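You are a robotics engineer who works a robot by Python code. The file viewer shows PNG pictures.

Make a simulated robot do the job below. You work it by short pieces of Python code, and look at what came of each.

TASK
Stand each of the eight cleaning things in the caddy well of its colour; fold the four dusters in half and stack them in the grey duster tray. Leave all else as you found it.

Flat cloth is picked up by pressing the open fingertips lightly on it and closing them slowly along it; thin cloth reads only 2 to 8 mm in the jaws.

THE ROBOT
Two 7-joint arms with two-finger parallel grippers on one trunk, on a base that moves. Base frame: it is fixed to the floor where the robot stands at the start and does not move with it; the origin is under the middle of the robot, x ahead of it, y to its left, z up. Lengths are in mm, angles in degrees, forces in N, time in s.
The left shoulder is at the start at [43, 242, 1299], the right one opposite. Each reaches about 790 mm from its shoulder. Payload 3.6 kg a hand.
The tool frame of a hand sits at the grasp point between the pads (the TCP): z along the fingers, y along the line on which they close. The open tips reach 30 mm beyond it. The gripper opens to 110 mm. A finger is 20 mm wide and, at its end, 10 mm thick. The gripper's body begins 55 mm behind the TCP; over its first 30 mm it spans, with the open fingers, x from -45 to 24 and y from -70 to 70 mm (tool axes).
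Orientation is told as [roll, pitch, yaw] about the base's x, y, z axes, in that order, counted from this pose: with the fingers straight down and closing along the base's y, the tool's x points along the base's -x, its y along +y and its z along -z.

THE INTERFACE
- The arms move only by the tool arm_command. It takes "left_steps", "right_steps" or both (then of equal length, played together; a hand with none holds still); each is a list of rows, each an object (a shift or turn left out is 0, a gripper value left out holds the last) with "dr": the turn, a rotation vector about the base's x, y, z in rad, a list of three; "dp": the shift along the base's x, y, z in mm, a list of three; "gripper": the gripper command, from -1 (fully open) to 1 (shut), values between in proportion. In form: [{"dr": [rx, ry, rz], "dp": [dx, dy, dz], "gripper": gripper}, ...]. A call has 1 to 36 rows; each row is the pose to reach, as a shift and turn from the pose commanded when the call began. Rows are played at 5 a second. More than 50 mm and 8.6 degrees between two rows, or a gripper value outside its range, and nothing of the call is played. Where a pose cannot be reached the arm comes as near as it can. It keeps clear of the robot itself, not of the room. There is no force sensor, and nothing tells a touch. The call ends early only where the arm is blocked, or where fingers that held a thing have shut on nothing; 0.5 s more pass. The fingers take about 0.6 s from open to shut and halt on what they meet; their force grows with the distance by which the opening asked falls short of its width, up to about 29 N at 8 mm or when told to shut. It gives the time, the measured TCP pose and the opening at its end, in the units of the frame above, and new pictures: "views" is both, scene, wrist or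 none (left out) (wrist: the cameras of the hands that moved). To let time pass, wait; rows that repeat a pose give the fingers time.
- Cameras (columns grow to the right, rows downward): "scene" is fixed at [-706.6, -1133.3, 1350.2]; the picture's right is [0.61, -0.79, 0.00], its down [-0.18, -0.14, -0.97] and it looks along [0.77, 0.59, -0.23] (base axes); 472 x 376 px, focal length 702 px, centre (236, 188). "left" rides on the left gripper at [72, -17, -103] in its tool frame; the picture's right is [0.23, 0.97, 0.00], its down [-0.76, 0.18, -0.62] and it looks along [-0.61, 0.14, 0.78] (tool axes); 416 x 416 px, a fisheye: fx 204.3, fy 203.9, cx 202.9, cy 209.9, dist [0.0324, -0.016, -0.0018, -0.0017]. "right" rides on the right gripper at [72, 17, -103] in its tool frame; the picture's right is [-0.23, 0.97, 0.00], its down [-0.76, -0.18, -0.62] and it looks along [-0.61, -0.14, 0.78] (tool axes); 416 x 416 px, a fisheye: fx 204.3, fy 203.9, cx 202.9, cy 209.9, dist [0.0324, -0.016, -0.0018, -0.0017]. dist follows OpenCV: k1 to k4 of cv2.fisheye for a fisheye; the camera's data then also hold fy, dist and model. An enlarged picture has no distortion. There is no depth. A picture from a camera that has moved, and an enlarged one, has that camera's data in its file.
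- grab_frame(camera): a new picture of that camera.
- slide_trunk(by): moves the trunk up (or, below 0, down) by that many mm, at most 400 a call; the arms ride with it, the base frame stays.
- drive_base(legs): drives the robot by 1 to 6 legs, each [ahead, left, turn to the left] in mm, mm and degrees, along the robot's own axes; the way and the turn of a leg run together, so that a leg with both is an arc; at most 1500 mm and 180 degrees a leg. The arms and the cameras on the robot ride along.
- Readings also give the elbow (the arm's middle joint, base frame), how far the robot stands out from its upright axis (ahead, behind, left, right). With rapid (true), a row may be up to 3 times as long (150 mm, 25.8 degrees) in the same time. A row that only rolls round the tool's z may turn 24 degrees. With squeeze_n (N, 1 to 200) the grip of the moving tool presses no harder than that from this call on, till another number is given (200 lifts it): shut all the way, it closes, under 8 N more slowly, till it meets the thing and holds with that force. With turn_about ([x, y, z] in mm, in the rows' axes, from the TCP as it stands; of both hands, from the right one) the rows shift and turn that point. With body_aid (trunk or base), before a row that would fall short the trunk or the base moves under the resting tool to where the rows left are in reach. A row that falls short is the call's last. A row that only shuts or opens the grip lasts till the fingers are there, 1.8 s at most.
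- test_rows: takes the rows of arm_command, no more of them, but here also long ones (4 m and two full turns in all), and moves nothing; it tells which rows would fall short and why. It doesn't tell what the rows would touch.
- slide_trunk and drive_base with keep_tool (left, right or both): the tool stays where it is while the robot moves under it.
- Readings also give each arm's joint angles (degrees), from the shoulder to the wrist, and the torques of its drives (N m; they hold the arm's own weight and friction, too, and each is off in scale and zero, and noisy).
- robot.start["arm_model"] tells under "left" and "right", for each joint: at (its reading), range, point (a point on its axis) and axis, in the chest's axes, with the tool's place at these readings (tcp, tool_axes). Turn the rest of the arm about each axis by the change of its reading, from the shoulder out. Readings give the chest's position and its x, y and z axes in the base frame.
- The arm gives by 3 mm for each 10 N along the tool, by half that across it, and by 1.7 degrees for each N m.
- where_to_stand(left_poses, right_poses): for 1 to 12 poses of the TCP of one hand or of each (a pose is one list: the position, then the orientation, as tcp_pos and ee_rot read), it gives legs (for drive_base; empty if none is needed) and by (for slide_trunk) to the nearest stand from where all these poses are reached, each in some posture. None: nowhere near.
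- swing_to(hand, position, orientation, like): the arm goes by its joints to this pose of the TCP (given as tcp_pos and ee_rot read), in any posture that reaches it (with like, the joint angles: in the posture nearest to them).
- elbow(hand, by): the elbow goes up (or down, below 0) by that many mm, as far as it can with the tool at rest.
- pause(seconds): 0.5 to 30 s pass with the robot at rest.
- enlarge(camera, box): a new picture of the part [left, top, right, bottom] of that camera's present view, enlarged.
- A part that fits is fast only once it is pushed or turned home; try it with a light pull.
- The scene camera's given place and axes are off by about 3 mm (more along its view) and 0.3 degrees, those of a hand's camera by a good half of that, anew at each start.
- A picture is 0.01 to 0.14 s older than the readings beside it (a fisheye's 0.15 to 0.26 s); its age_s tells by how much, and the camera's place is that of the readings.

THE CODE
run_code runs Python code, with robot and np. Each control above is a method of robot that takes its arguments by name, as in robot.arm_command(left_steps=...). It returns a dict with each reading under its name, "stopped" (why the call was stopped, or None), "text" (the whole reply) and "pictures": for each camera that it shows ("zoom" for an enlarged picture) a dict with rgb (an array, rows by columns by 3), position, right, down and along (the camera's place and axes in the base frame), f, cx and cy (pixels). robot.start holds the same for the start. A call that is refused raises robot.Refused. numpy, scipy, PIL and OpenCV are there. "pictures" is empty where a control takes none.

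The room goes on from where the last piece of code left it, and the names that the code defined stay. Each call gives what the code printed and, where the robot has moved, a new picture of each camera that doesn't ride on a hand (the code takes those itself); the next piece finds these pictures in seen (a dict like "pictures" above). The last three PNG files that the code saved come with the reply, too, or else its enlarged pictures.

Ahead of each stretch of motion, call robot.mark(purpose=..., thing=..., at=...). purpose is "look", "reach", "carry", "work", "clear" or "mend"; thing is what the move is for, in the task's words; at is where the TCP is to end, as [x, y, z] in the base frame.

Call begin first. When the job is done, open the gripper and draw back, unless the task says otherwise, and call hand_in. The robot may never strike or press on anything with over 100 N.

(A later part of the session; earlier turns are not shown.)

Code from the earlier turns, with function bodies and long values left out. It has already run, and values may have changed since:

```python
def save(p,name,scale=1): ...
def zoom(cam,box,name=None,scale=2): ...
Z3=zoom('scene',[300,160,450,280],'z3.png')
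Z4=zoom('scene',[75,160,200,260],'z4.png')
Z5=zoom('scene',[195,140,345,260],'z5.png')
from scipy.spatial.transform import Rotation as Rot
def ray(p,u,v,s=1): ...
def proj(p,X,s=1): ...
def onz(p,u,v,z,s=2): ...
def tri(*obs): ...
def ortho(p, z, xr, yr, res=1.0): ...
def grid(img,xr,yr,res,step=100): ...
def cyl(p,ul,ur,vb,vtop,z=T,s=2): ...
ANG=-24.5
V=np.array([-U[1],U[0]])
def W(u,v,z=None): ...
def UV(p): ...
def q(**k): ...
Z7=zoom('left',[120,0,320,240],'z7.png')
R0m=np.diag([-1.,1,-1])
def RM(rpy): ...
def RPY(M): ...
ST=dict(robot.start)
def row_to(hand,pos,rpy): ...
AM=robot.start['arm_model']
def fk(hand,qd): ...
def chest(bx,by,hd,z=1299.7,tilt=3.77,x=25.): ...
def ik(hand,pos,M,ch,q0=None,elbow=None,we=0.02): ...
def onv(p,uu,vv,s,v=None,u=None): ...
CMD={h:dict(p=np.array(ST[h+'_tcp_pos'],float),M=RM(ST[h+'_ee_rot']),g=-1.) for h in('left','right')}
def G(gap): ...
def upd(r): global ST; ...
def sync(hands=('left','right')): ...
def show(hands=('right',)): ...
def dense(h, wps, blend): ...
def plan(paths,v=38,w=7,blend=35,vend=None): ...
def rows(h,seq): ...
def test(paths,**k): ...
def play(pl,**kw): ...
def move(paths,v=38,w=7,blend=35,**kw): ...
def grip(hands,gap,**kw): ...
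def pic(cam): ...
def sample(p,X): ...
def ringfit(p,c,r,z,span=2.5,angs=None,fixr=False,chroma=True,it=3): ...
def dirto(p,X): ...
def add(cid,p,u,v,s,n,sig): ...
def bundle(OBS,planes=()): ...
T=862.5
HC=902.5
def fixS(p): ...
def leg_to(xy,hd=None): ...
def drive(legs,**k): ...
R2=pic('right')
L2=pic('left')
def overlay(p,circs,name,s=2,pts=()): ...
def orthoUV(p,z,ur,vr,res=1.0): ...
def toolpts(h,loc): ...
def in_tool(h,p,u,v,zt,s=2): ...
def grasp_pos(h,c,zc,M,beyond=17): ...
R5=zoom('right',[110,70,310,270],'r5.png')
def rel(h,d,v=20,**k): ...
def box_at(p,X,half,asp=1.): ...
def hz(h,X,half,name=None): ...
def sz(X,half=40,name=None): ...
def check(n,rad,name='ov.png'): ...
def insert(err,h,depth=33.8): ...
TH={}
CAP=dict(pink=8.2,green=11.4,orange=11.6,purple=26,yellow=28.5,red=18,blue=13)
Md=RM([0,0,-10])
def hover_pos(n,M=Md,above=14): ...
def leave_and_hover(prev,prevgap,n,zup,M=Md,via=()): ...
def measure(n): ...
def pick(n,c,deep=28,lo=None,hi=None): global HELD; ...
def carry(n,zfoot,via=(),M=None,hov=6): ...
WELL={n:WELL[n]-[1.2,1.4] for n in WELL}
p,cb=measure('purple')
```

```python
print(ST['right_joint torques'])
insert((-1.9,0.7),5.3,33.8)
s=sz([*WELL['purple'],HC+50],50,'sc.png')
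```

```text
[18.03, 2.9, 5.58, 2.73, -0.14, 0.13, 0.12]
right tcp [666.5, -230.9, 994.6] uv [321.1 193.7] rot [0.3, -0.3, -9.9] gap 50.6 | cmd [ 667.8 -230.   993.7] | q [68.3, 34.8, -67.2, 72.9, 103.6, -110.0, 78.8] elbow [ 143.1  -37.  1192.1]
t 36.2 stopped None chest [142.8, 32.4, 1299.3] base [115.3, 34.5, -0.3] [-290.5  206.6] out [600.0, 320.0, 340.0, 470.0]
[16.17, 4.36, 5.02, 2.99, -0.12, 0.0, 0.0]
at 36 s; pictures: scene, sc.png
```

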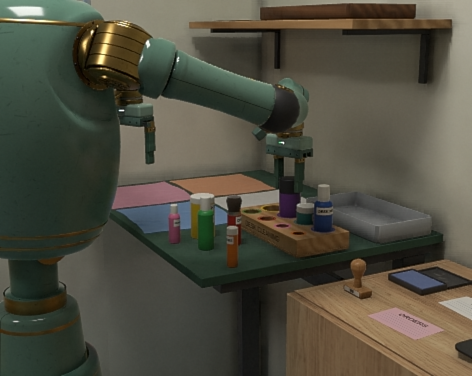

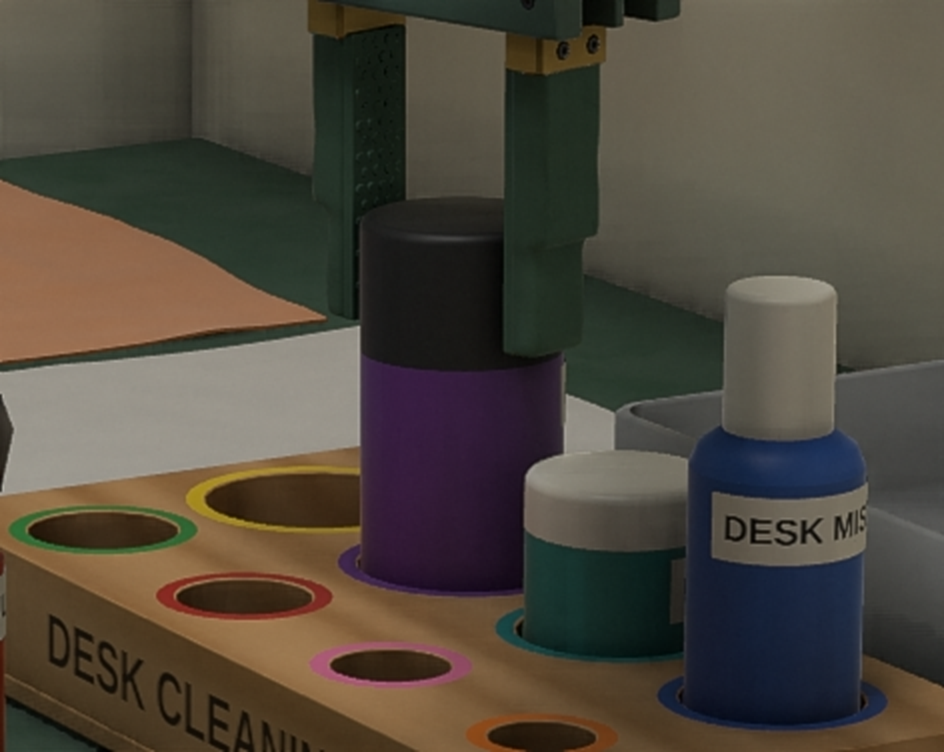

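```python
def uvz(P): return np.append(UV(P),P[2])
# tray rim from hand and scene pictures
FZ3=fixS(Z3)
for u,v in((483,414),(835,353),(355,196),(35,240)): print('scene rim',uvz(onz(FZ3,u,v,905.5)))
print('R5 rim',uvz(onz(R5,88,563,905.5)),uvz(onz(R5,720,584,905.5)),'foot',uvz(onz(R5,112,506,T)),uvz(onz(R5,692,527,T)))
print('R2 rim',uvz(onz(R2,226,76,905.5)),uvz(onz(R2,264,340,905.5)))
print('wall floor L0',[uvz(onz(Z7,u,v,0)) for u,v in((690,208),(530,352),(400,468),(290,572))])
print('wall floor L2',[uvz(onz(L2,u,v,0)) for u,v in((676,78),(582,175))])
print('table left',uvz(onz(L2,722,376,T)),uvz(onz(R2,790,365,T)),uvz(onz(fixS(Z4),58,226,T)),uvz(onz(fixS(Z5),420,186,T)))
def TM(yaw,tf=0,ts=0):
    # yaw relative to the table; tf: fingers lean forward (+u); ts: fingers lean to +v
    Rt=Rot.from_euler('z',ANG,degrees=True)
    return (Rt*Rot.from_euler('x',ts,degrees=True)*Rot.from_euler('y',-tf,degrees=True)*Rot.from_euler('z',yaw,degrees=True)).as_matrix()@R0m
def stand(u,v,h): return chest(*W(u,v),ANG+h)
def tryik(hand,st,uv,z,M,dirn,q0=None):
    ch=stand(*st);sh=ch[0]+ch[1]@np.array(AM[hand]['point'][1]);P=W(*uv,z);wr=P-M[:,2]*190
    e=(sh+wr)/2+np.array([*(V*dirn[0]),dirn[1]])*200
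    q0=[40,30,-40,80,60,-110,60] if q0 is None else q0
    qq,err,pts=ik(hand,P,M,ch,q0,e,0.05)
    print(hand,st,uv,'q',qq.round(),'err',round(err,1),'elbow',uvz(pts[3]).round(),'d',round(np.linalg.norm(sh-wr)))
    return qq
for yaw in(90,-90):
  print('yaw',yaw)
  for dirn in((0,-1),(0,1)):
    tryik('left',(-120,520,12),(403,810),893,TM(yaw),dirn)
    tryik('left',(-200,450,25),(140,810),893,TM(yaw),dirn)
    tryik('left',(-120,160,0),(570,245),1000,TM(yaw,45),dirn)
  tryik('right',(-120,520,12),(403,640),893,TM(yaw),(-1,-.3),ST['right_joint angles'])
  tryik('right',(-200,450,25),(140,640),893,TM(yaw),(-1,-.3),ST['right_joint angles'])
  tryik('right',(-120,160,0),(570,70),1000,TM(yaw,45),(-1,-.3),ST['right_joint angles'])
```

```text
scene rim [435.3   3.6 905.5]
scene rim [603.9   4.5 905.5]
scene rim [604.4 299.8 905.5]
scene rim [439.  301.1 905.5]
R5 rim [436.9   8.3 905.5] [441.9 302.6 905.5] foot [442.2   8.3 862.5] [444.7 305.6 862.5]
R2 rim [442.9 303.8 905.5] [606.6 302.3 905.5]
wall floor L0 [array([-1179. ,   926.8,     0. ]), array([-844.9,  911.9,    0. ]), array([-440.7,  890.8,    0. ]), array([ 92.2, 885.8,   0. ])]
wall floor L2 [array([-680.2,  911.7,    0. ]), array([-200.1,  910.2,    0. ])]
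table left [  4.5 872.9 862.5] [636.4 889.  862.5] [  2.  866.3 862.5] [631.9 864.9 862.5]
yaw 90
left (-120, 520, 12) (403, 810) q [  49.   -5.   -5.   47.   37. -113.  122.] err 0.4 elbow [ 115.  786. 1100.] d 574
left (-200, 450, 25) (140, 810) q [  24.   -3.   -8.   88.   54. -140.  127.] err 0.2 elbow [-130.  728. 1017.] d 472
left (-120, 160, 0) (570, 245) q [ 49. -12. -12.  55.   5. -69. 129.] err 0.2 elbow [ 160.  330. 1105.] d 559
left (-120, 520, 12) (403, 810) q [  55.  -22.   42.   46.  -12. -102.   99.] err 1.4 elbow [ 134.  720. 1131.] d 574
left (-200, 450, 25) (140, 810) q [ 100.   18. -146.   88.  114.  -43.  136.] err 0.3 elbow [ -22.  889. 1309.] d 472
left (-120, 160, 0) (570, 245) q [ 76.  10. -91.  54.  53. -59. 171.] err 1.4 elbow [ 222.  426. 1205.] d 559
right (-120, 520, 12) (403, 640) q [ 64. -10. -69.  34.  81. -94.  -8.] err 1.1 elbow [ 219.  428. 1157.] d 593
right (-200, 450, 25) (140, 640) q [  39.    0.  -60.   83.   75. -126.   41.] err 0.2 elbow [ 108.  354. 1053.] d 488
right (-120, 160, 0) (570, 70) q [ 69.  10. -75.  56.  45. -64. -15.] err 0.4 elbow [ 211. -108. 1174.] d 558
yaw -90
left (-120, 520, 12) (403, 810) q [  49.   -5.   -6.   47.   38. -113.  -57.] err 0.4 elbow [ 115.  787. 1100.] d 574
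left (-200, 450, 25) (140, 810) q [  24.   -3.   -8.   88.   54. -140.  -53.] err 0.2 elbow [-130.  730. 1018.] d 472
left (-120, 160, 0) (570, 245) q [ 49. -12. -13.  55.   5. -69. -51.] err 0.2 elbow [ 161.  331. 1105.] d 559
left (-120, 520, 12) (403, 810) q [  90.    6. -146.   47.  149.  -58.  -60.] err 0.4 elbow [ 173.  846. 1255.] d 574
left (-200, 450, 25) (140, 810) q [ 100.   18. -146.   88.  114.  -43.  -44.] err 0.3 elbow [ -22.  889. 1309.] d 472
left (-120, 160, 0) (570, 245) q [  99.   -2. -146.   55.   77.  -33.   10.] err 0.3 elbow [ 237.  374. 1300.] d 559
right (-120, 520, 12) (403, 640) q [ 62. -11. -61.  33.  74. -96. 171.] err 0.7 elbow [ 213.  431. 1151.] d 593
right (-200, 450, 25) (140, 640) q [  97.  -11. -146.   72.  150.  -43.  171.] err 78.0 elbow [ 187.  446. 1292.] d 488
right (-120, 160, 0) (570, 70) q [ 69.  10. -74.  56.  44. -64. 164.] err 0.4 elbow [ 210. -108. 1173.] d 558
at 36 s; pictures: none, as the robot has not moved
```

```python
def chest_now(): return np.array(ST['chest position']),np.array(ST['chest axes']).T
def RMr(yaw,tf,hd): return (Rot.from_euler('z',hd,degrees=True)*Rot.from_euler('y',-tf,degrees=True)*Rot.from_euler('z',yaw,degrees=True)).as_matrix()@R0m
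ch=chest_now();bx,by,hd=ST['robot x, y, heading']
Pk=np.array([bx+400,by+150,1000]);Mk=RMr(90,22,hd)
qk,err,pts=ik('left',Pk,Mk,ch,[24,0,-10,90,54,-140,127],np.array([bx+100,by+275,1000]),0.05)
print(qk,err,pts[3]-[bx,by,0],RPY(Mk))
q0=np.array(ST['left_joint angles'])
for a in np.linspace(0,1,9):
    p,Rr,pts=fk('left',q0+(qk-q0)*a);P=ch[1]@p+ch[0];print(round(a,2),P,UV(P),'z axis',np.round((ch[1]@Rr)[:,2],2).tolist(),'elbow',uvz(ch[1]@pts[3]+ch[0]))
```

```text
[  12.1    1.5  -19.4  127.6   59.7 -151.5  171. ] 0.2707737245022813 [121.5 237.6 993.5] [-22.    0.   89.7]
0.0 [ 400.8   31.3 1074.3] [-29.5 322.1] z axis [-0.01, 0.0, -1.0] elbow [ -75.2  591.9 1357.2]
0.12 [ 387.2  -10.6 1082.3] [-24.4 278.3] z axis [0.02, -0.14, -0.99] elbow [ -67.   588.4 1298.9]
0.25 [ 387.3  -45.3 1100.8] [-10.  246.7] z axis [0.06, -0.31, -0.95] elbow [ -69.4  581.3 1240.6]
0.38 [ 404.3  -65.5 1122.8] [ 13.9 235.4] z axis [0.13, -0.45, -0.88] elbow [ -82.2  570.7 1184.1]
0.5 [ 437.6  -64.5 1138.2] [ 43.8 250.2] z axis [0.22, -0.54, -0.81] elbow [-105.   556.7 1131.4]
0.62 [ 479.9  -37.8 1136.4] [ 71.2 292. ] z axis [0.34, -0.54, -0.77] elbow [-137.2  539.6 1084.3]
0.75 [ 517.8   15.6 1110.3] [ 83.6 356.3] z axis [0.44, -0.44, -0.78] elbow [-177.7  519.7 1044.5]
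0.88 [ 534.5   92.2 1061.3] [ 67.  432.9] z axis [0.47, -0.25, -0.85] elbow [-225.3  497.4 1013.7]
1.0 [515.3 184.6 999.8] [ 11.2 509.1] z axis [0.38, -0.0, -0.93] elbow [-278.5  473.3  993.5]
at 36 s; pictures: none, as the robot has not moved
```

```python
QL=[24,0,-10,90,54,-140,127]
for st,pl,pr in(((-290,400,0),(137,550),(137,370)),((-125,420,0),(403,545),(403,365)),((-260,450,20),(140,815),(140,635)),((-120,520,12),(405,810),(405,640))):
    tryik('left',st,pl,893,TM(90),(0,-1),QL);tryik('left',st,(pl[0]+40,pl[1]),1040,TM(90,25),(0,-1),QL)
    tryik('right',st,pr,893,TM(90),(-1,-.5),[64,20,-69,60,81,-94,-8])
for u,z,tf in((560,1050,45),(560,990,42),(520,940,32),(480,900,22)):
    tryik('left',(-120,155,0),(u,245),z,TM(90,tf),(0,-1),QL);tryik('right',(-120,155,0),(u,65),z,TM(90,tf),(-1,-.5),[64,20,-69,60,81,-94,-8])
Pk=np.array([bx+480,by+200,985]);Mk=RMr(90,15,hd)
qk,err,pts=ik('left',Pk,Mk,ch,QL,np.array([bx+150,by+260,1000]),0.05)
print(qk,err,pts[3]-[bx,by,0],RPY(Mk))
for a in np.linspace(0,1,9):
    p,Rr,pts=fk('left',q0+(qk-q0)*a);P=ch[1]@p+ch[0];print(round(a,2),P,UV(P),'z axis',np.round((ch[1]@Rr)[:,2],2).tolist(),'elbow',uvz(ch[1]@pts[3]+ch[0]))
```

```text
left (-290, 400, 0) (137, 550) q [  19.   -4.  -13.   95.   57. -144.  161.] err 0.2 elbow [-134.  615. 1007.] d 449
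left (-290, 400, 0) (177, 550) q [  24.   -5.  -14.  117.   55. -150.  163.] err 0.2 elbow [-111.  605. 1018.] d 365
right (-290, 400, 0) (137, 370) q [  49.   11.  -69.   83.   83. -114.   10.] err 0.2 elbow [ -16.  124. 1089.] d 487
left (-125, 420, 0) (403, 545) q [  39.   -8.  -11.   63.   43. -123.  147.] err 0.1 elbow [ 122.  613. 1065.] d 542
left (-125, 420, 0) (443, 545) q [  39.   -9.  -12.   90.   39. -128.  148.] err 0.0 elbow [ 122.  609. 1065.] d 466
right (-125, 420, 0) (403, 365) q [  59.    4.  -67.   54.   83. -101.  -14.] err 0.5 elbow [ 184.  181. 1131.] d 561
left (-260, 450, 20) (140, 815) q [  32.   -2.   -4.   77.   49. -133.  123.] err 0.1 elbow [-135.  739. 1037.] d 506
left (-260, 450, 20) (180, 815) q [  34.   -2.   -3.  101.   59. -136.  128.] err 0.1 elbow [-126.  746. 1044.] d 428
right (-260, 450, 20) (140, 635) q [  46.   -5.  -58.   69.   72. -118.   25.] err 0.4 elbow [  52.  359. 1078.] d 529
left (-120, 520, 12) (405, 810) q [  49.   -5.   -5.   46.   37. -112.  122.] err 0.4 elbow [ 117.  786. 1103.] d 576
left (-120, 520, 12) (445, 810) q [  46.   -5.   -5.   79.   42. -119.  126.] err 0.0 elbow [ 104.  787. 1088.] d 501
right (-120, 520, 12) (405, 640) q [ 62. -11. -62.  32.  74. -96.  -9.] err 1.4 elbow [ 213.  432. 1152.] d 594
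left (-120, 155, 0) (560, 245) q [ 49. -12. -12.  66.  11. -81. 130.] err 0.1 elbow [ 160.  326. 1104.] d 536
right (-120, 155, 0) (560, 65) q [ 67.  12. -64.  66.  46. -77. -16.] err 0.3 elbow [ 208. -126. 1172.] d 536
left (-120, 155, 0) (560, 245) q [ 48. -12. -12.  57.   8. -73. 129.] err 0.2 elbow [ 157.  328. 1100.] d 556
right (-120, 155, 0) (560, 65) q [ 64.   9. -66.  57.  43. -69. -20.] err 0.4 elbow [ 202. -109. 1155.] d 556
left (-120, 155, 0) (520, 245) q [ 44. -11. -13.  58.  14. -81. 131.] err 0.2 elbow [ 143.  330. 1084.] d 554
right (-120, 155, 0) (520, 65) q [ 61.   9. -66.  58.  51. -75. -20.] err 0.4 elbow [ 193. -112. 1138.] d 554
left (-120, 155, 0) (480, 245) q [ 41. -11. -14.  58.  20. -90. 134.] err 0.1 elbow [ 133.  332. 1074.] d 554
right (-120, 155, 0) (480, 65) q [ 58.  10. -67.  58.  59. -80. -20.] err 0.4 elbow [ 185. -112. 1126.] d 554
[  25.     3.4   -9.5  106.7   64.1 -147.1  160.4] 0.12858731369833856 [ 188.7  252.  1018.2] [-15.    0.   89.7]
0.0 [ 400.8   31.3 1074.3] [-29.5 322.1] z axis [-0.01, 0.0, -1.0] elbow [ -75.2  591.9 1357.2]
0.12 [ 406.5  -18.4 1095.6] [ -3.6 279.3] z axis [0.05, -0.17, -0.98] elbow [ -67.7  589.4 1308.3]
0.25 [ 426.3  -54.  1124.8] [ 29.1 255. ] z axis [0.11, -0.33, -0.94] elbow [ -67.9  584.9 1259.2]
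0.38 [ 462.3  -68.3 1152.9] [ 67.8 257. ] z axis [0.19, -0.45, -0.87] elbow [ -75.8  578.3 1210.8]
0.5 [ 511.4  -55.9 1168.3] [107.4 288.6] z axis [0.3, -0.5, -0.81] elbow [ -91.3  569.7 1164.2]
0.62 [ 564.3  -15.2 1160.5] [138.6 347.6] z axis [0.39, -0.47, -0.79] elbow [-114.1  559.  1120.5]
0.75 [ 606.2   51.5 1124.1] [149.1 425.6] z axis [0.44, -0.36, -0.82] elbow [-144.1  546.2 1080.7]
0.88 [ 620.8  137.8 1061.8] [126.6 510.3] z axis [0.41, -0.19, -0.89] elbow [-180.7  531.3 1046.2]
1.0 [595.2 234.5 985. ] [ 63.2 587.6] z axis [0.26, -0.0, -0.97] elbow [-223.3  514.2 1018.2]
at 36 s; pictures: none, as the robot has not moved
```

```python
Pk=np.array([bx+490,by+200,975]);Mk=RMr(90,15,hd)
qk,err,pts=ik('left',Pk,Mk,ch,QL,np.array([bx+170,by+300,1010]),0.05);print(qk,err)
p0=CMD['right']['p'].copy()
robot.mark(purpose='clear',thing='purple cleaning can',at=p0.tolist())
grip('right',66)
robot.mark(purpose='clear',thing='left hand out of the way of the cleaning things, ready for the dusters',at=Pk.tolist())
r=robot.swing_to(hand='left',position=Pk.tolist(),orientation=RPY(Mk).tolist(),like=qk.tolist());upd(r);sync(('left',));show(('left',))
n='yellow';hp=hover_pos(n)
robot.mark(purpose='reach',thing='yellow cleaning tub',at=(hp-[0,0,42]).tolist())
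path={'right':[([p0[0],p0[1],1038],None,66),([hp[0],hp[1],1030],Md,77),(hp,Md)]}
assert test(path,blend=25);move(path,blend=25);show()
p,cb=measure('yellow')
```

```text
[  27.4   10.8  -16.4  103.4   66.5 -138.9  162.5] 0.10294008413447427
left tcp [605.8, 235.4, 973.8] uv [ 72.5 592.8] rot [-15.0, 0.1, 89.8] gap 110.0 | cmd [605.8 235.4 973.8] | q [26.8, 9.4, -14.9, 103.2, 64.7, -138.8, 160.7] elbow [-229.2  543.8 1026.1]
t 39.7 stopped None chest [142.7, 32.3, 1300.9] base [115.2, 34.5, -0.3] [-290.6  206.6] out [600.0, 320.0, 340.0, 470.0]
test 8 every row is in reach
right tcp [507.6, -91.0, 1004.4] uv [118.5 255.1] rot [0.2, -0.2, -10.0] gap 78.1 | cmd [ 509.5  -90.3 1004.2] | q [68.1, 34.4, -79.5, 113.1, 106.9, -114.9, 123.6] elbow [ 141.2  -34.4 1184.9]
t 42.0 stopped None chest [142.7, 32.8, 1299.7] base [115.3, 34.5, -0.3] [-290.5  206.6] out [560.0, 320.0, 340.0, 460.0]
foot [509.2 -89.7] 32 was [507.5 -91.9]
at 42 s; pictures: scene, ov.png
```

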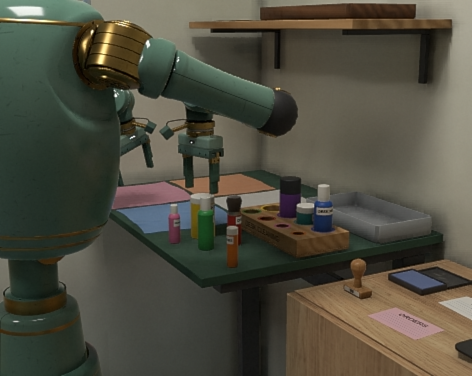

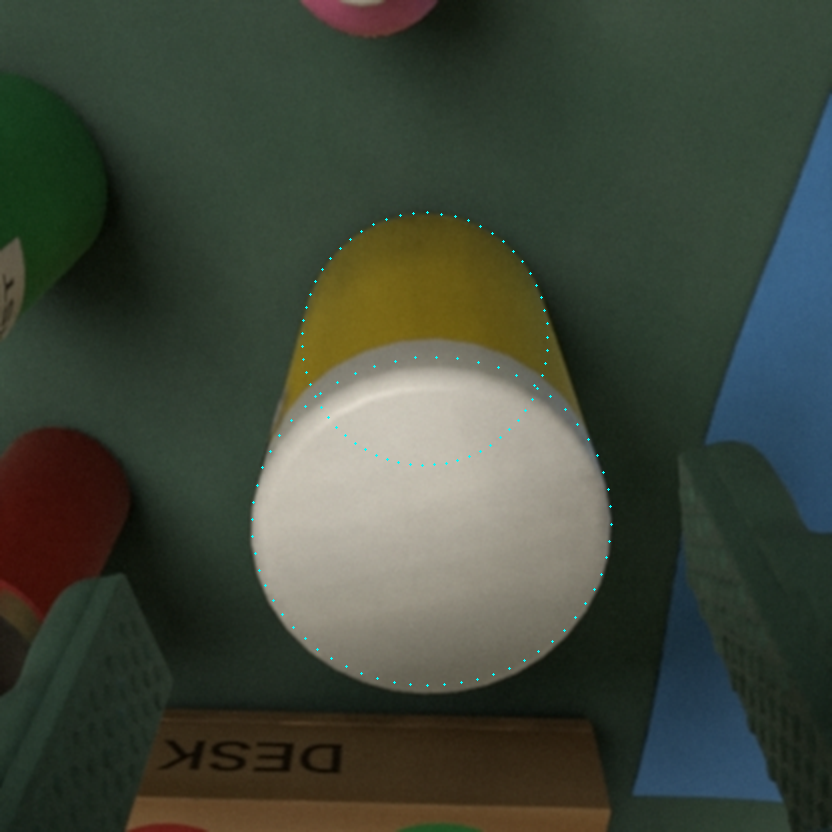

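```python
pick('yellow',cb+[.5,0],deep=26)
carry('yellow',HC+22,via=[(W(250,268),HC+22)],M=RM([0,0,25]),hov=7)
err,B=check('yellow',TH['yellow']['r'])
```

```text
gap 56.1 tcp [512.6, -87.9, 963.9]
foot in grip [509.2 -90.2] 34
held [  3.1  -3.  101.4]
test 12 every row is in reach
right tcp [700.5, -163.0, 1011.5] uv [323.9 269.6] rot [-0.1, 0.0, 25.0] gap 56.1 | cmd [ 701.8 -162.2 1011. ] | q [70.7, 20.3, -62.7, 59.3, 100.3, -115.5, 45.8] elbow [ 144.3   42.8 1195. ]
t 46.9 stopped None chest [142.8, 32.4, 1301.1] base [115.3, 34.5, -0.3] [-290.5  206.6] out [640.0, 320.0, 340.0, 400.0]
well [ 697.2 -167.4] 48 foot [ 698.6 -166.6] 31 B [ 699.  -167.2  910.1] err [-1.45, -0.8]
at 47 s; pictures: scene, ov.png, sc.png
```

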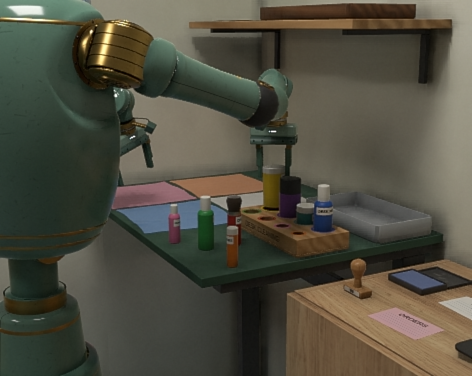

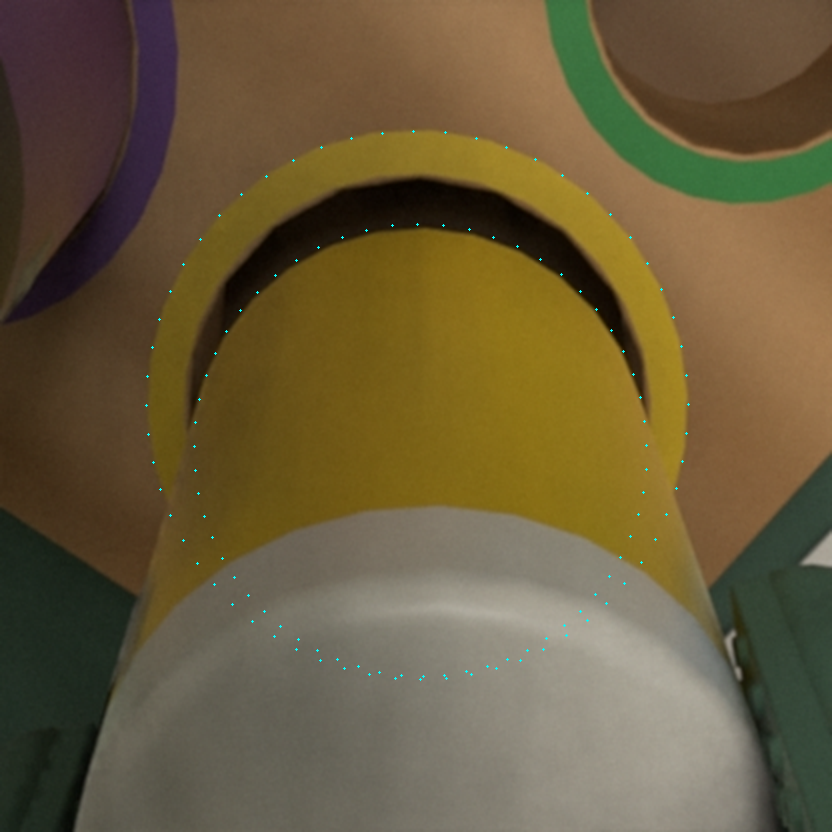

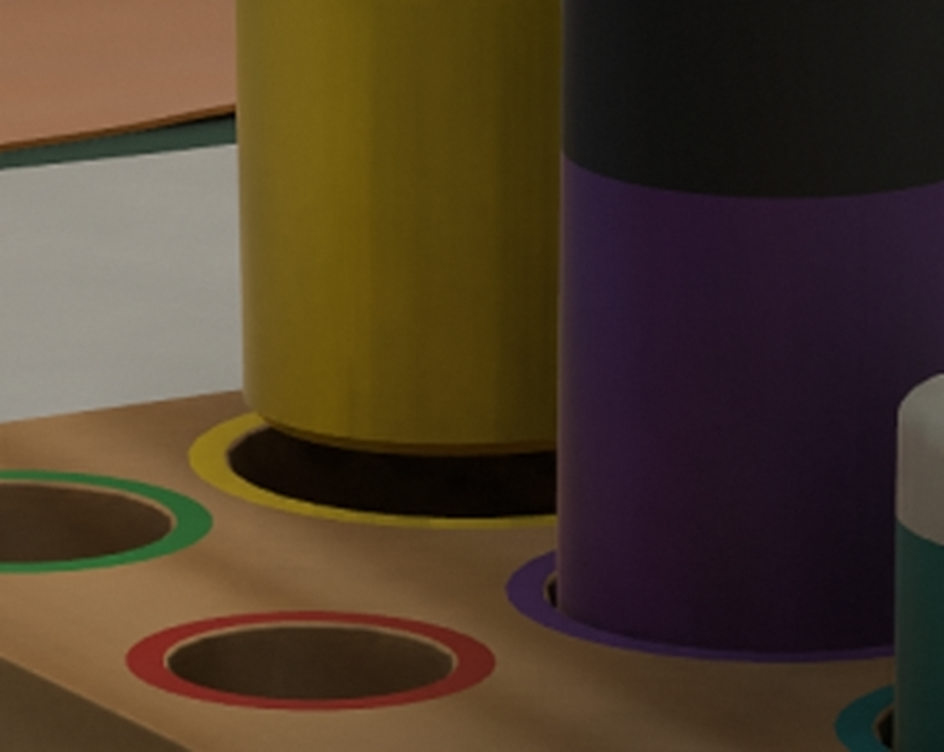

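```python
print(ST['right_joint torques'])
insert((-1.6,-0.6),7.0,33.6)
s=sz([*WELL['yellow'],HC+40],50,'sc.png');p=hz('right',[*WELL['yellow'],HC+10],70,'ov.png')
```

```text
[18.93, 1.21, 4.38, 3.46, -0.17, 0.17, 0.15]
right tcp [699.0, -163.6, 971.7] uv [322.8 268.4] rot [0.0, 0.0, 24.9] gap 56.1 | cmd [ 700.2 -162.8  970.4] | q [67.4, 18.8, -62.8, 55.6, 94.8, -109.2, 40.7] elbow [ 136.8   47.  1177.9]
t 48.4 stopped None chest [142.1, 32.5, 1301.3] base [115.3, 34.5, -0.3] [-290.5  206.6] out [640.0, 320.0, 340.0, 400.0]
[17.63, 1.09, 3.99, 3.49, 0.01, 0.34, 0.08]
at 48 s; pictures: scene, sc.png, ov.png
```

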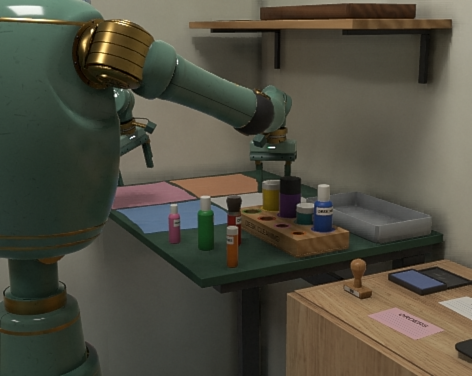

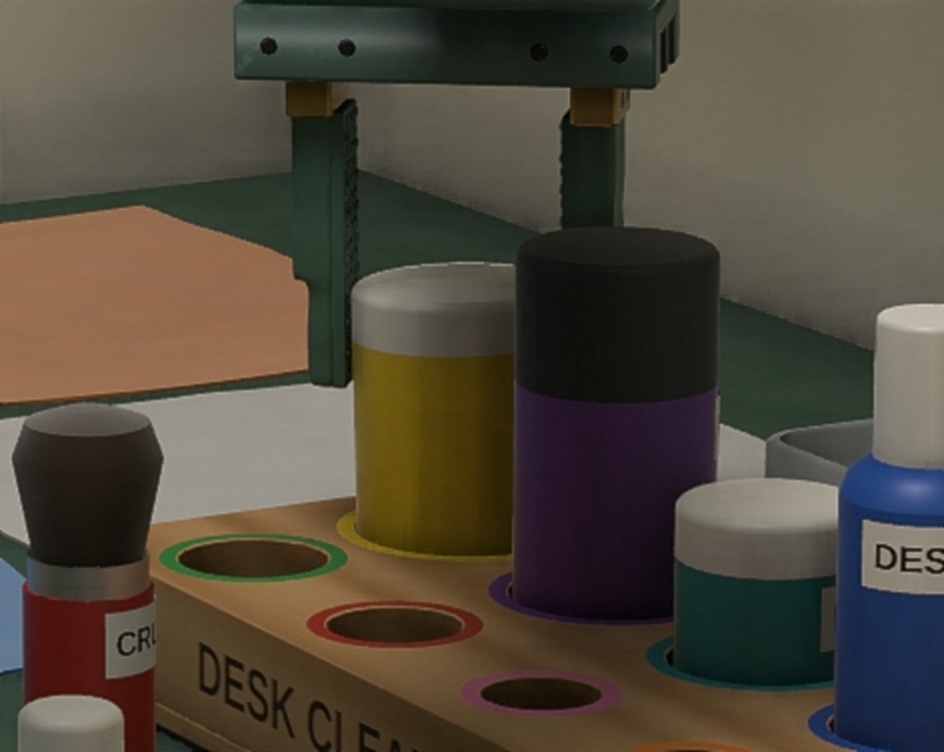

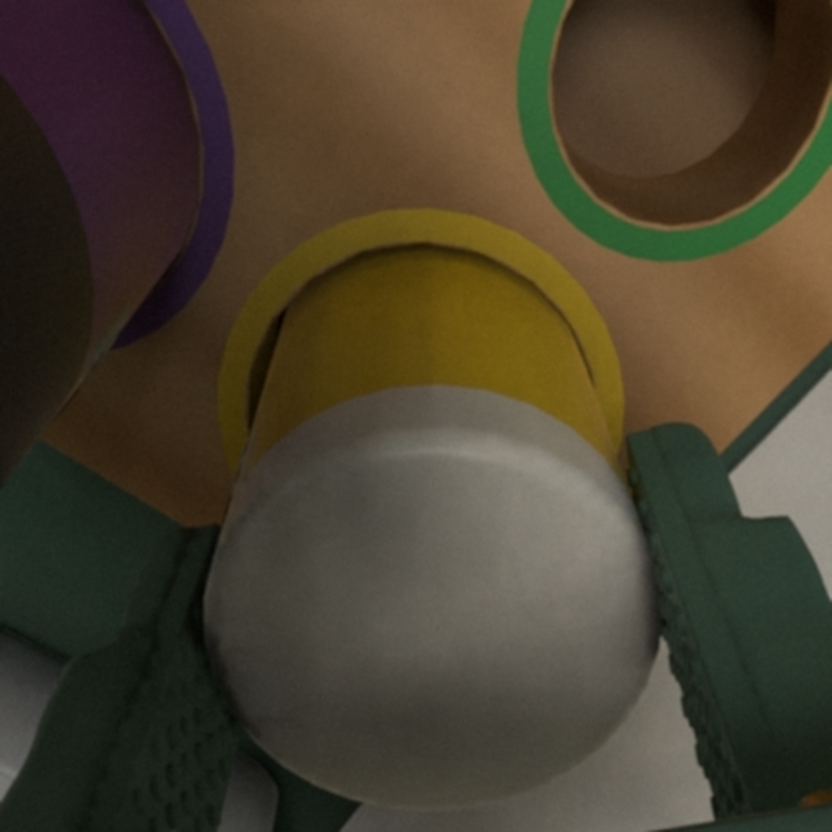

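```python
leave_and_hover('yellow cleaning tub',68,'red',1036)
p,cb=measure('red')
```

```text
test 9 every row is in reach
right tcp [505.9, -188.3, 1017.3] uv [157.3 165.9] rot [-0.2, 0.0, -10.0] gap 55.0 | cmd [ 507.6 -187.8 1016.7] | q [65.2, 50.7, -73.6, 118.3, 108.9, -113.8, 111.6] elbow [ 122.4 -121.3 1203. ]
t 51.4 stopped None chest [142.4, 32.5, 1301.0] base [115.3, 34.5, -0.3] [-290.5  206.6] out [560.0, 320.0, 340.0, 540.0]
foot [ 506.1 -186.3] 34 was [ 505.6 -189.4]
at 51 s; pictures: scene, ov.png
```

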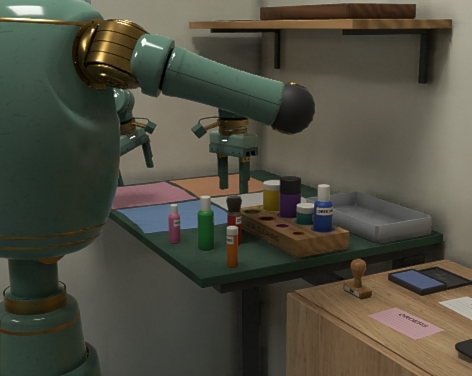

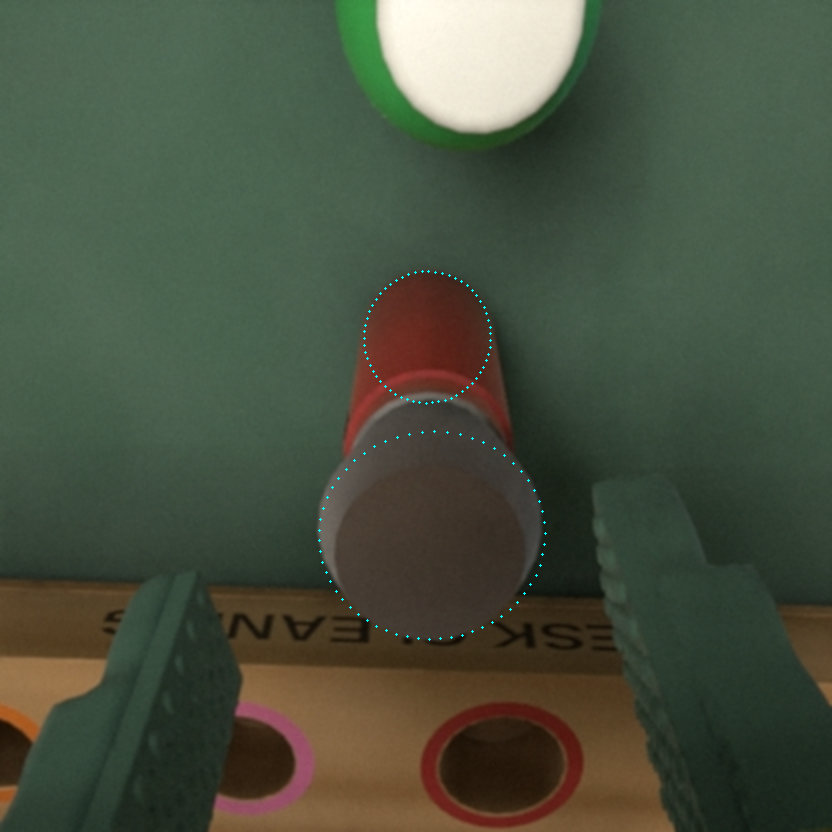

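```python
TH['red']['r']=15.8;CAP['red']=16.5
pick('red',cb+[.5,0],deep=54)
carry('red',HC+20,hov=7)
err,B=check('red',TH['red']['r'])
```

```text
gap 35.1 tcp [509.0, -184.7, 948.3]
foot in grip [ 506.7 -187.4] 34
held [ 2.  -3.1 85.8]
test 8 every row is in reach
right tcp [611.3, -204.2, 995.1] uv [259.8 195.1] rot [0.2, 0.0, -10.1] gap 35.1 | cmd [ 612.4 -203.6  995.1] | q [64.5, 39.8, -67.7, 90.4, 105.1, -112.8, 92.3] elbow [ 134.7  -66.3 1183.8]
t 55.0 stopped None chest [142.6, 32.4, 1300.4] base [115.2, 34.5, -0.3] [-290.6  206.6] out [560.0, 320.0, 340.0, 500.0]
well [ 607.4 -206.3] 50 foot [ 609.  -206.7] 28 B [ 608.9 -206.6  909.3] err [-1.57, 0.47]
at 55 s; pictures: scene, ov.png, sc.png
```

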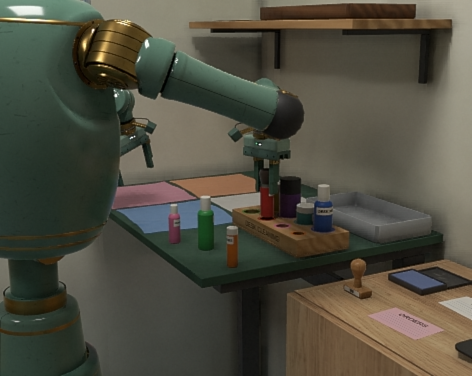

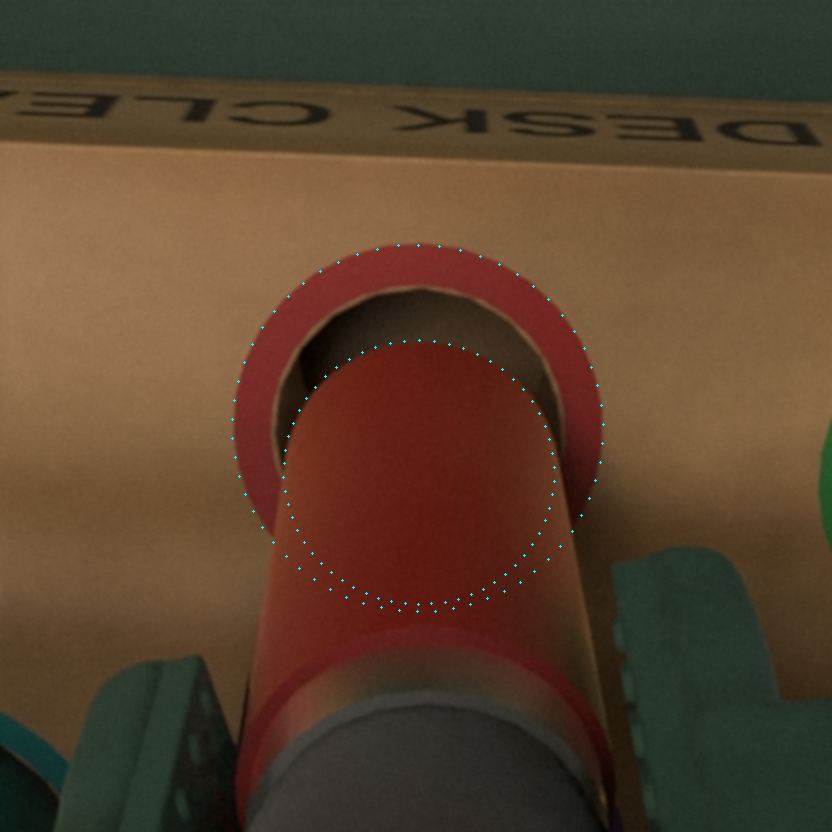

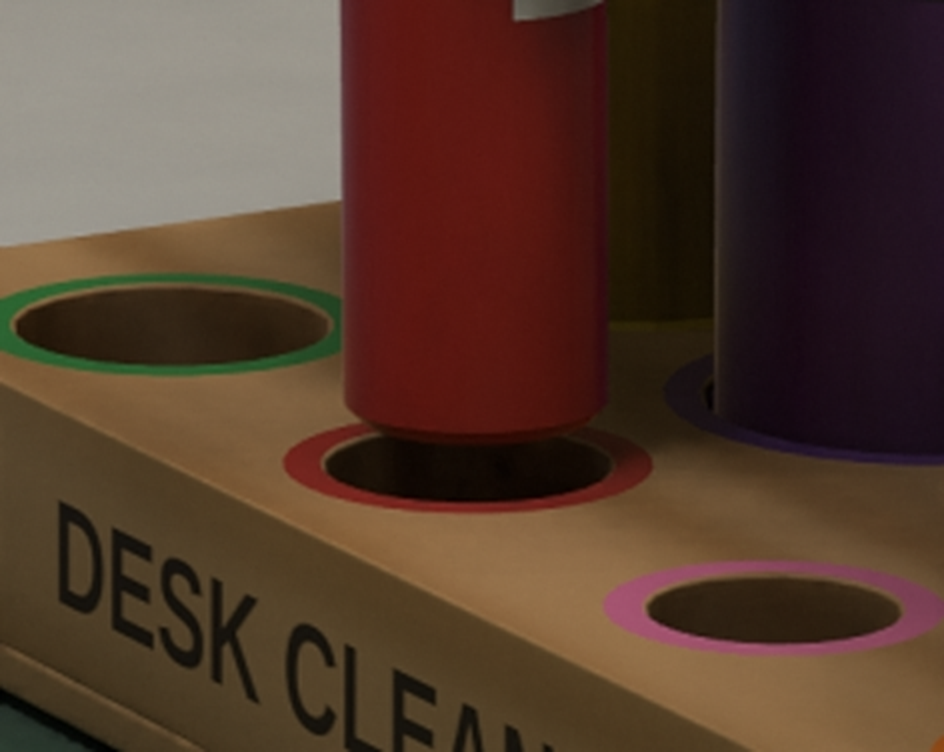

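```python
print(ST['right_joint torques'])
insert((-1.3,0.3),6.2,33.4)
s=sz([*WELL['red'],HC+40],50,'sc.png');p=hz('right',[*WELL['red'],HC+10],70,'ov.png')
```

```text
[15.46, 4.8, 5.78, 3.26, -0.11, 0.21, 0.08]
right tcp [609.8, -204.0, 956.3] uv [258.3 194.7] rot [0.1, -0.1, -10.1] gap 35.1 | cmd [ 611.1 -203.3  955.5] | q [60.3, 38.4, -67.7, 87.5, 98.9, -107.7, 88.2] elbow [ 126.7  -63.1 1164.9]
t 56.5 stopped None chest [142.4, 32.4, 1300.5] base [115.3, 34.5, -0.3] [-290.5  206.6] out [560.0, 320.0, 340.0, 490.0]
[14.56, 3.3, 4.57, 3.62, 0.3, 0.48, 0.12]
at 56 s; pictures: scene, sc.png, ov.png
```

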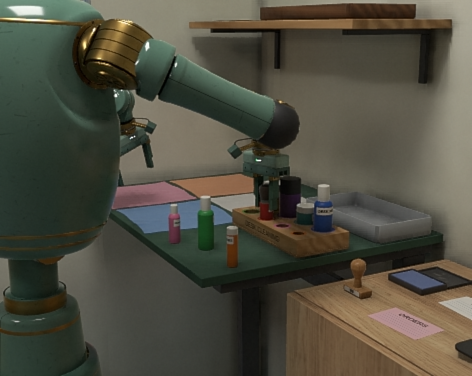

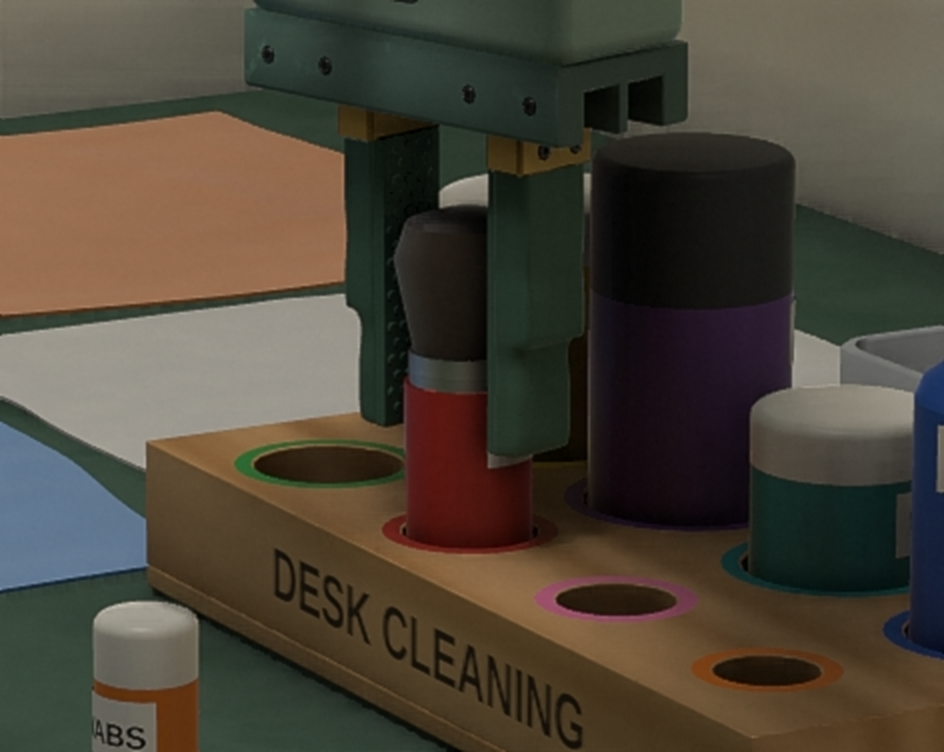

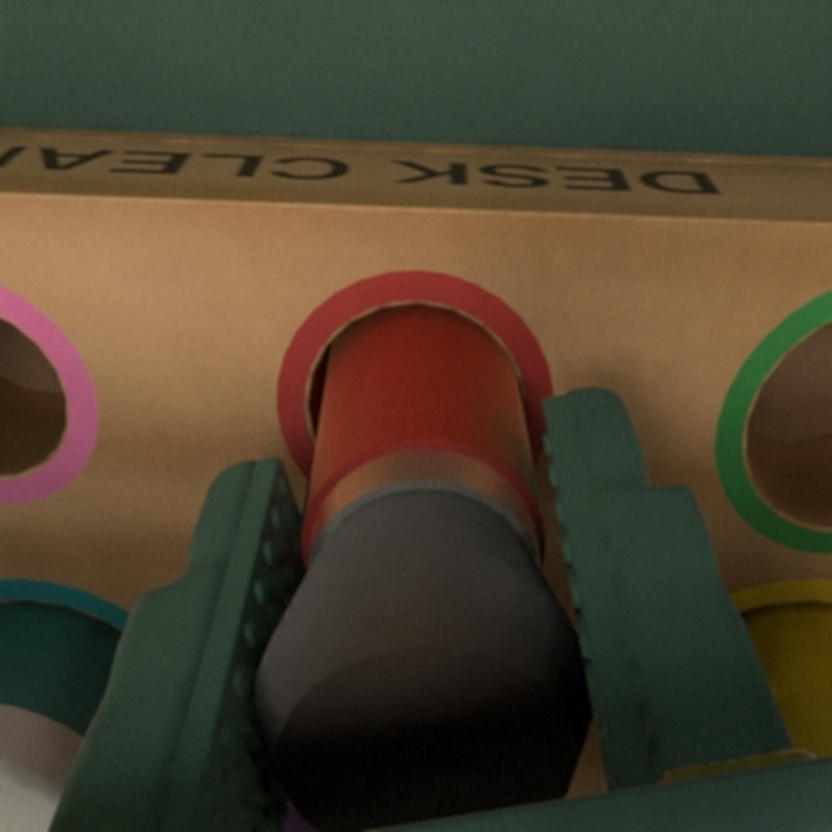

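```python
WELL={n:WELL[n]-[1.0,0] for n in WELL}
for n in('green','pink','orange'): TH[n]['c']=TH[n]['c']+[1.5,2.0]
leave_and_hover('red cleaning brush',50,'green',1030)
p,cb=measure('green')
```

```text
test 8 every row is in reach
right tcp [444.2, -153.8, 1024.0] uv [ 86.8 171.7] rot [-0.1, -0.1, -10.0] gap 43.0 | cmd [ 445.5 -153.6 1023.8] | q [65.5, 49.5, -77.2, 131.4, 109.5, -116.9, 127.7] elbow [ 123.7 -115.1 1199. ]
t 59.2 stopped None chest [142.6, 32.4, 1300.4] base [115.3, 34.5, -0.3] [-290.5  206.6] out [560.0, 320.0, 340.0, 530.0]
foot [ 439.6 -153.6] 32 was [ 443.5 -155.2]
at 59 s; pictures: scene, ov.png
```

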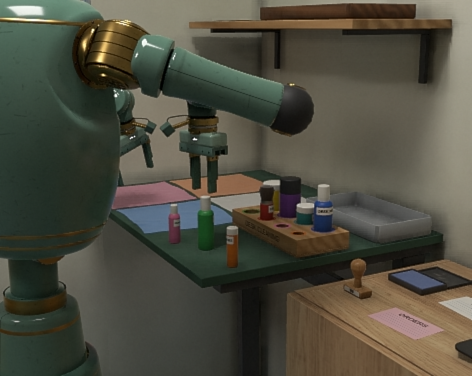

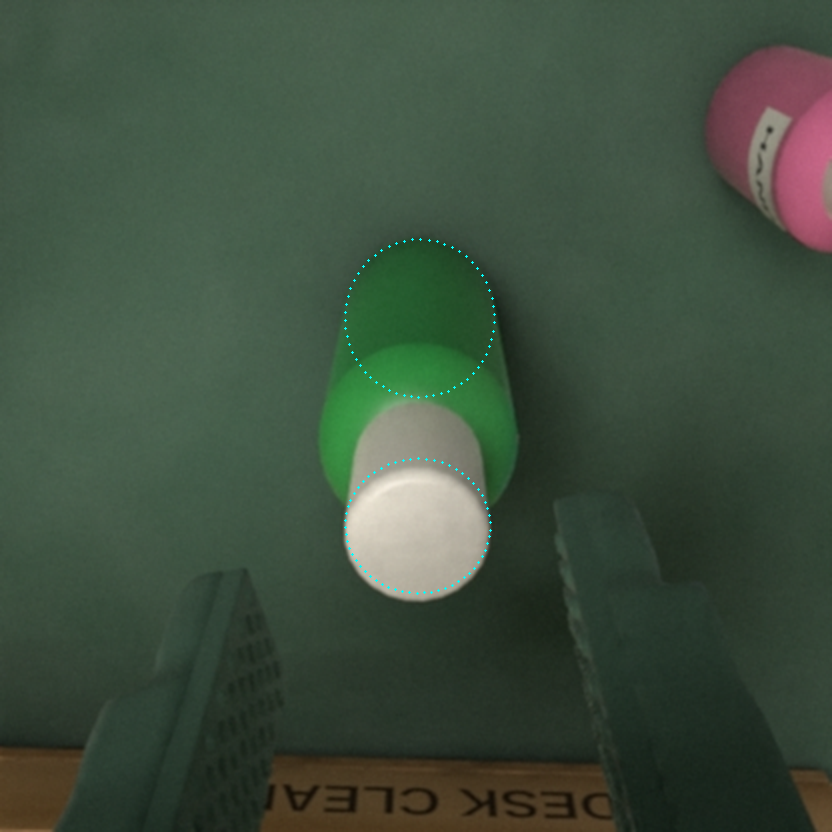

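```python
pick('green',cb+[.8,-.3],deep=24)
carry('green',HC+20,via=[(W(200,252),HC+20)],hov=7)
err,B=check('green',TH['green']['r'])
```

```text
gap 21.8 tcp [442.3, -152.6, 985.5]
foot in grip [ 443.8 -155.8] 34
held [ -2.3  -2.6 123. ]
test 11 every row is in reach
right tcp [637.5, -136.3, 1032.7] uv [255.5 267.7] rot [0.3, 0.0, -9.9] gap 21.8 | cmd [ 638.7 -135.7 1032.6] | q [71.9, 28.8, -70.0, 83.3, 110.0, -118.4, 99.5] elbow [ 149.3   -2.3 1201. ]
t 63.6 stopped None chest [143.0, 32.5, 1299.6] base [115.3, 34.5, -0.3] [-290.5  206.6] out [570.0, 320.0, 340.0, 440.0]
well [ 637.1 -139. ] 50 foot [ 639.2 -138.8] 35 B [ 639.4 -138.6  909.7] err [-2.06, -0.18]
at 64 s; pictures: scene, ov.png, sc.png
```

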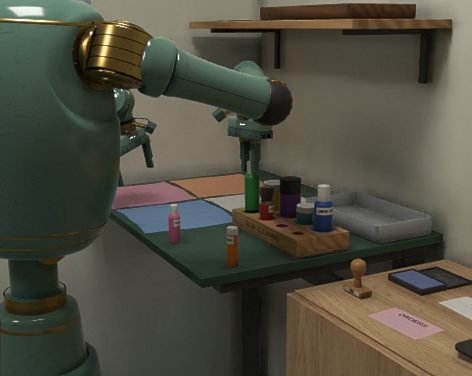

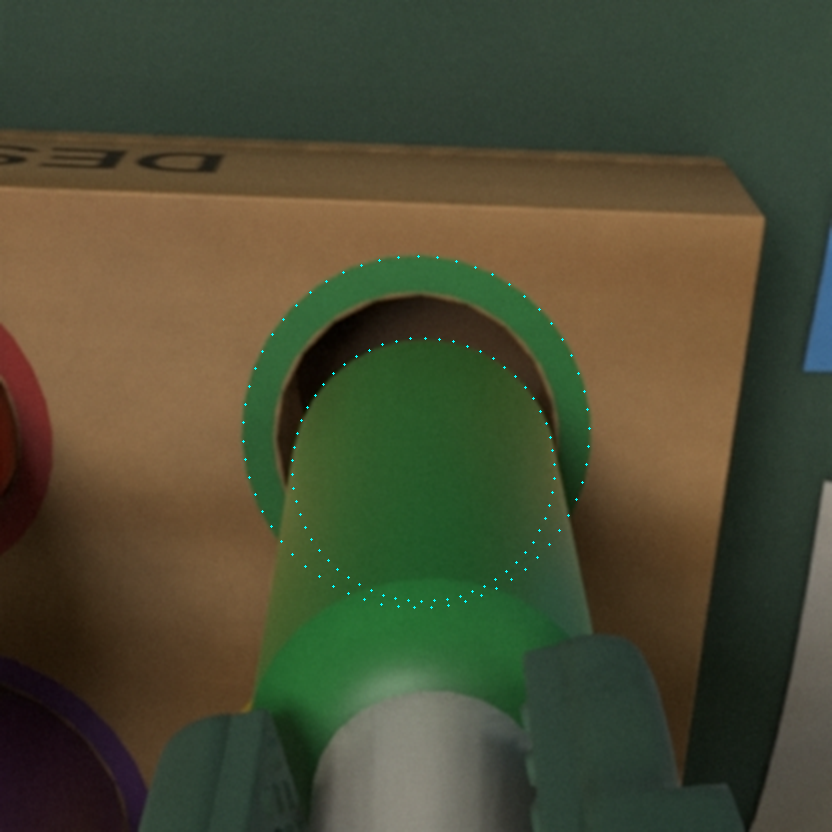

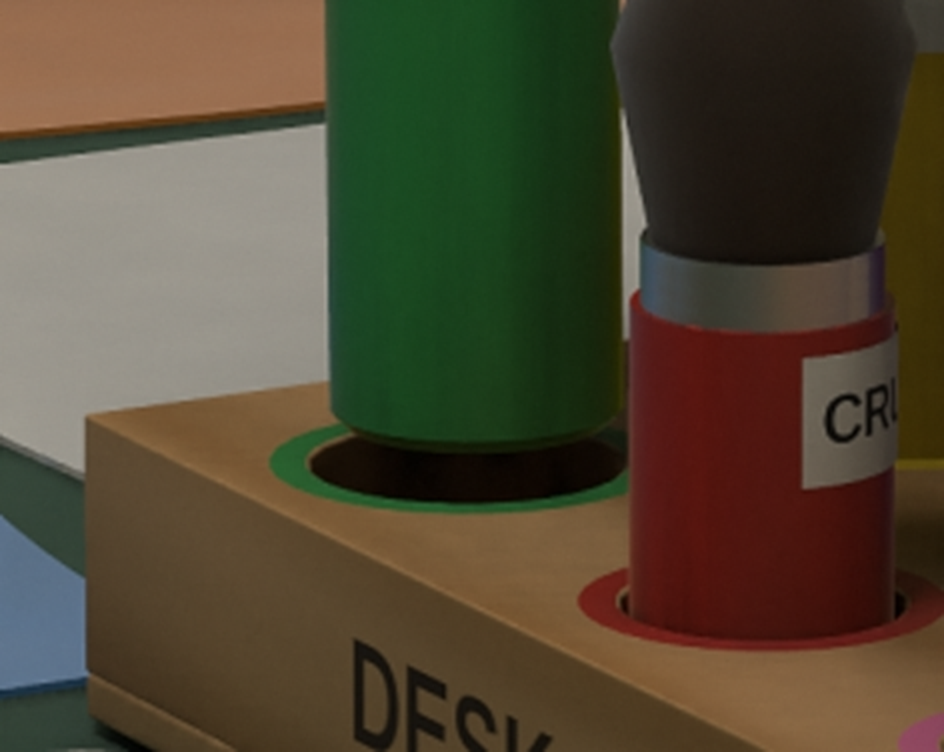

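```python
print(ST['right_joint torques'])
insert((-1.8,-0.5),5.4,33.4)
s=sz([*WELL['green'],HC+40],50,'sc.png')
```

```text
[17.19, 2.41, 5.65, 2.96, -0.18, 0.21, 0.1]
right tcp [635.3, -137.3, 993.9] uv [253.9 265.9] rot [0.2, 0.0, -10.0] gap 21.8 | cmd [ 636.9 -136.2  993.8] | q [67.6, 28.2, -69.8, 81.6, 103.9, -113.7, 95.6] elbow [ 142.    -2.5 1180.9]
t 65.2 stopped None chest [142.9, 32.4, 1299.6] base [115.3, 34.5, -0.3] [-290.5  206.6] out [570.0, 320.0, 340.0, 440.0]
[16.56, 1.16, 5.36, 2.5, -0.1, 0.14, 0.06]
at 65 s; pictures: scene, sc.png
```

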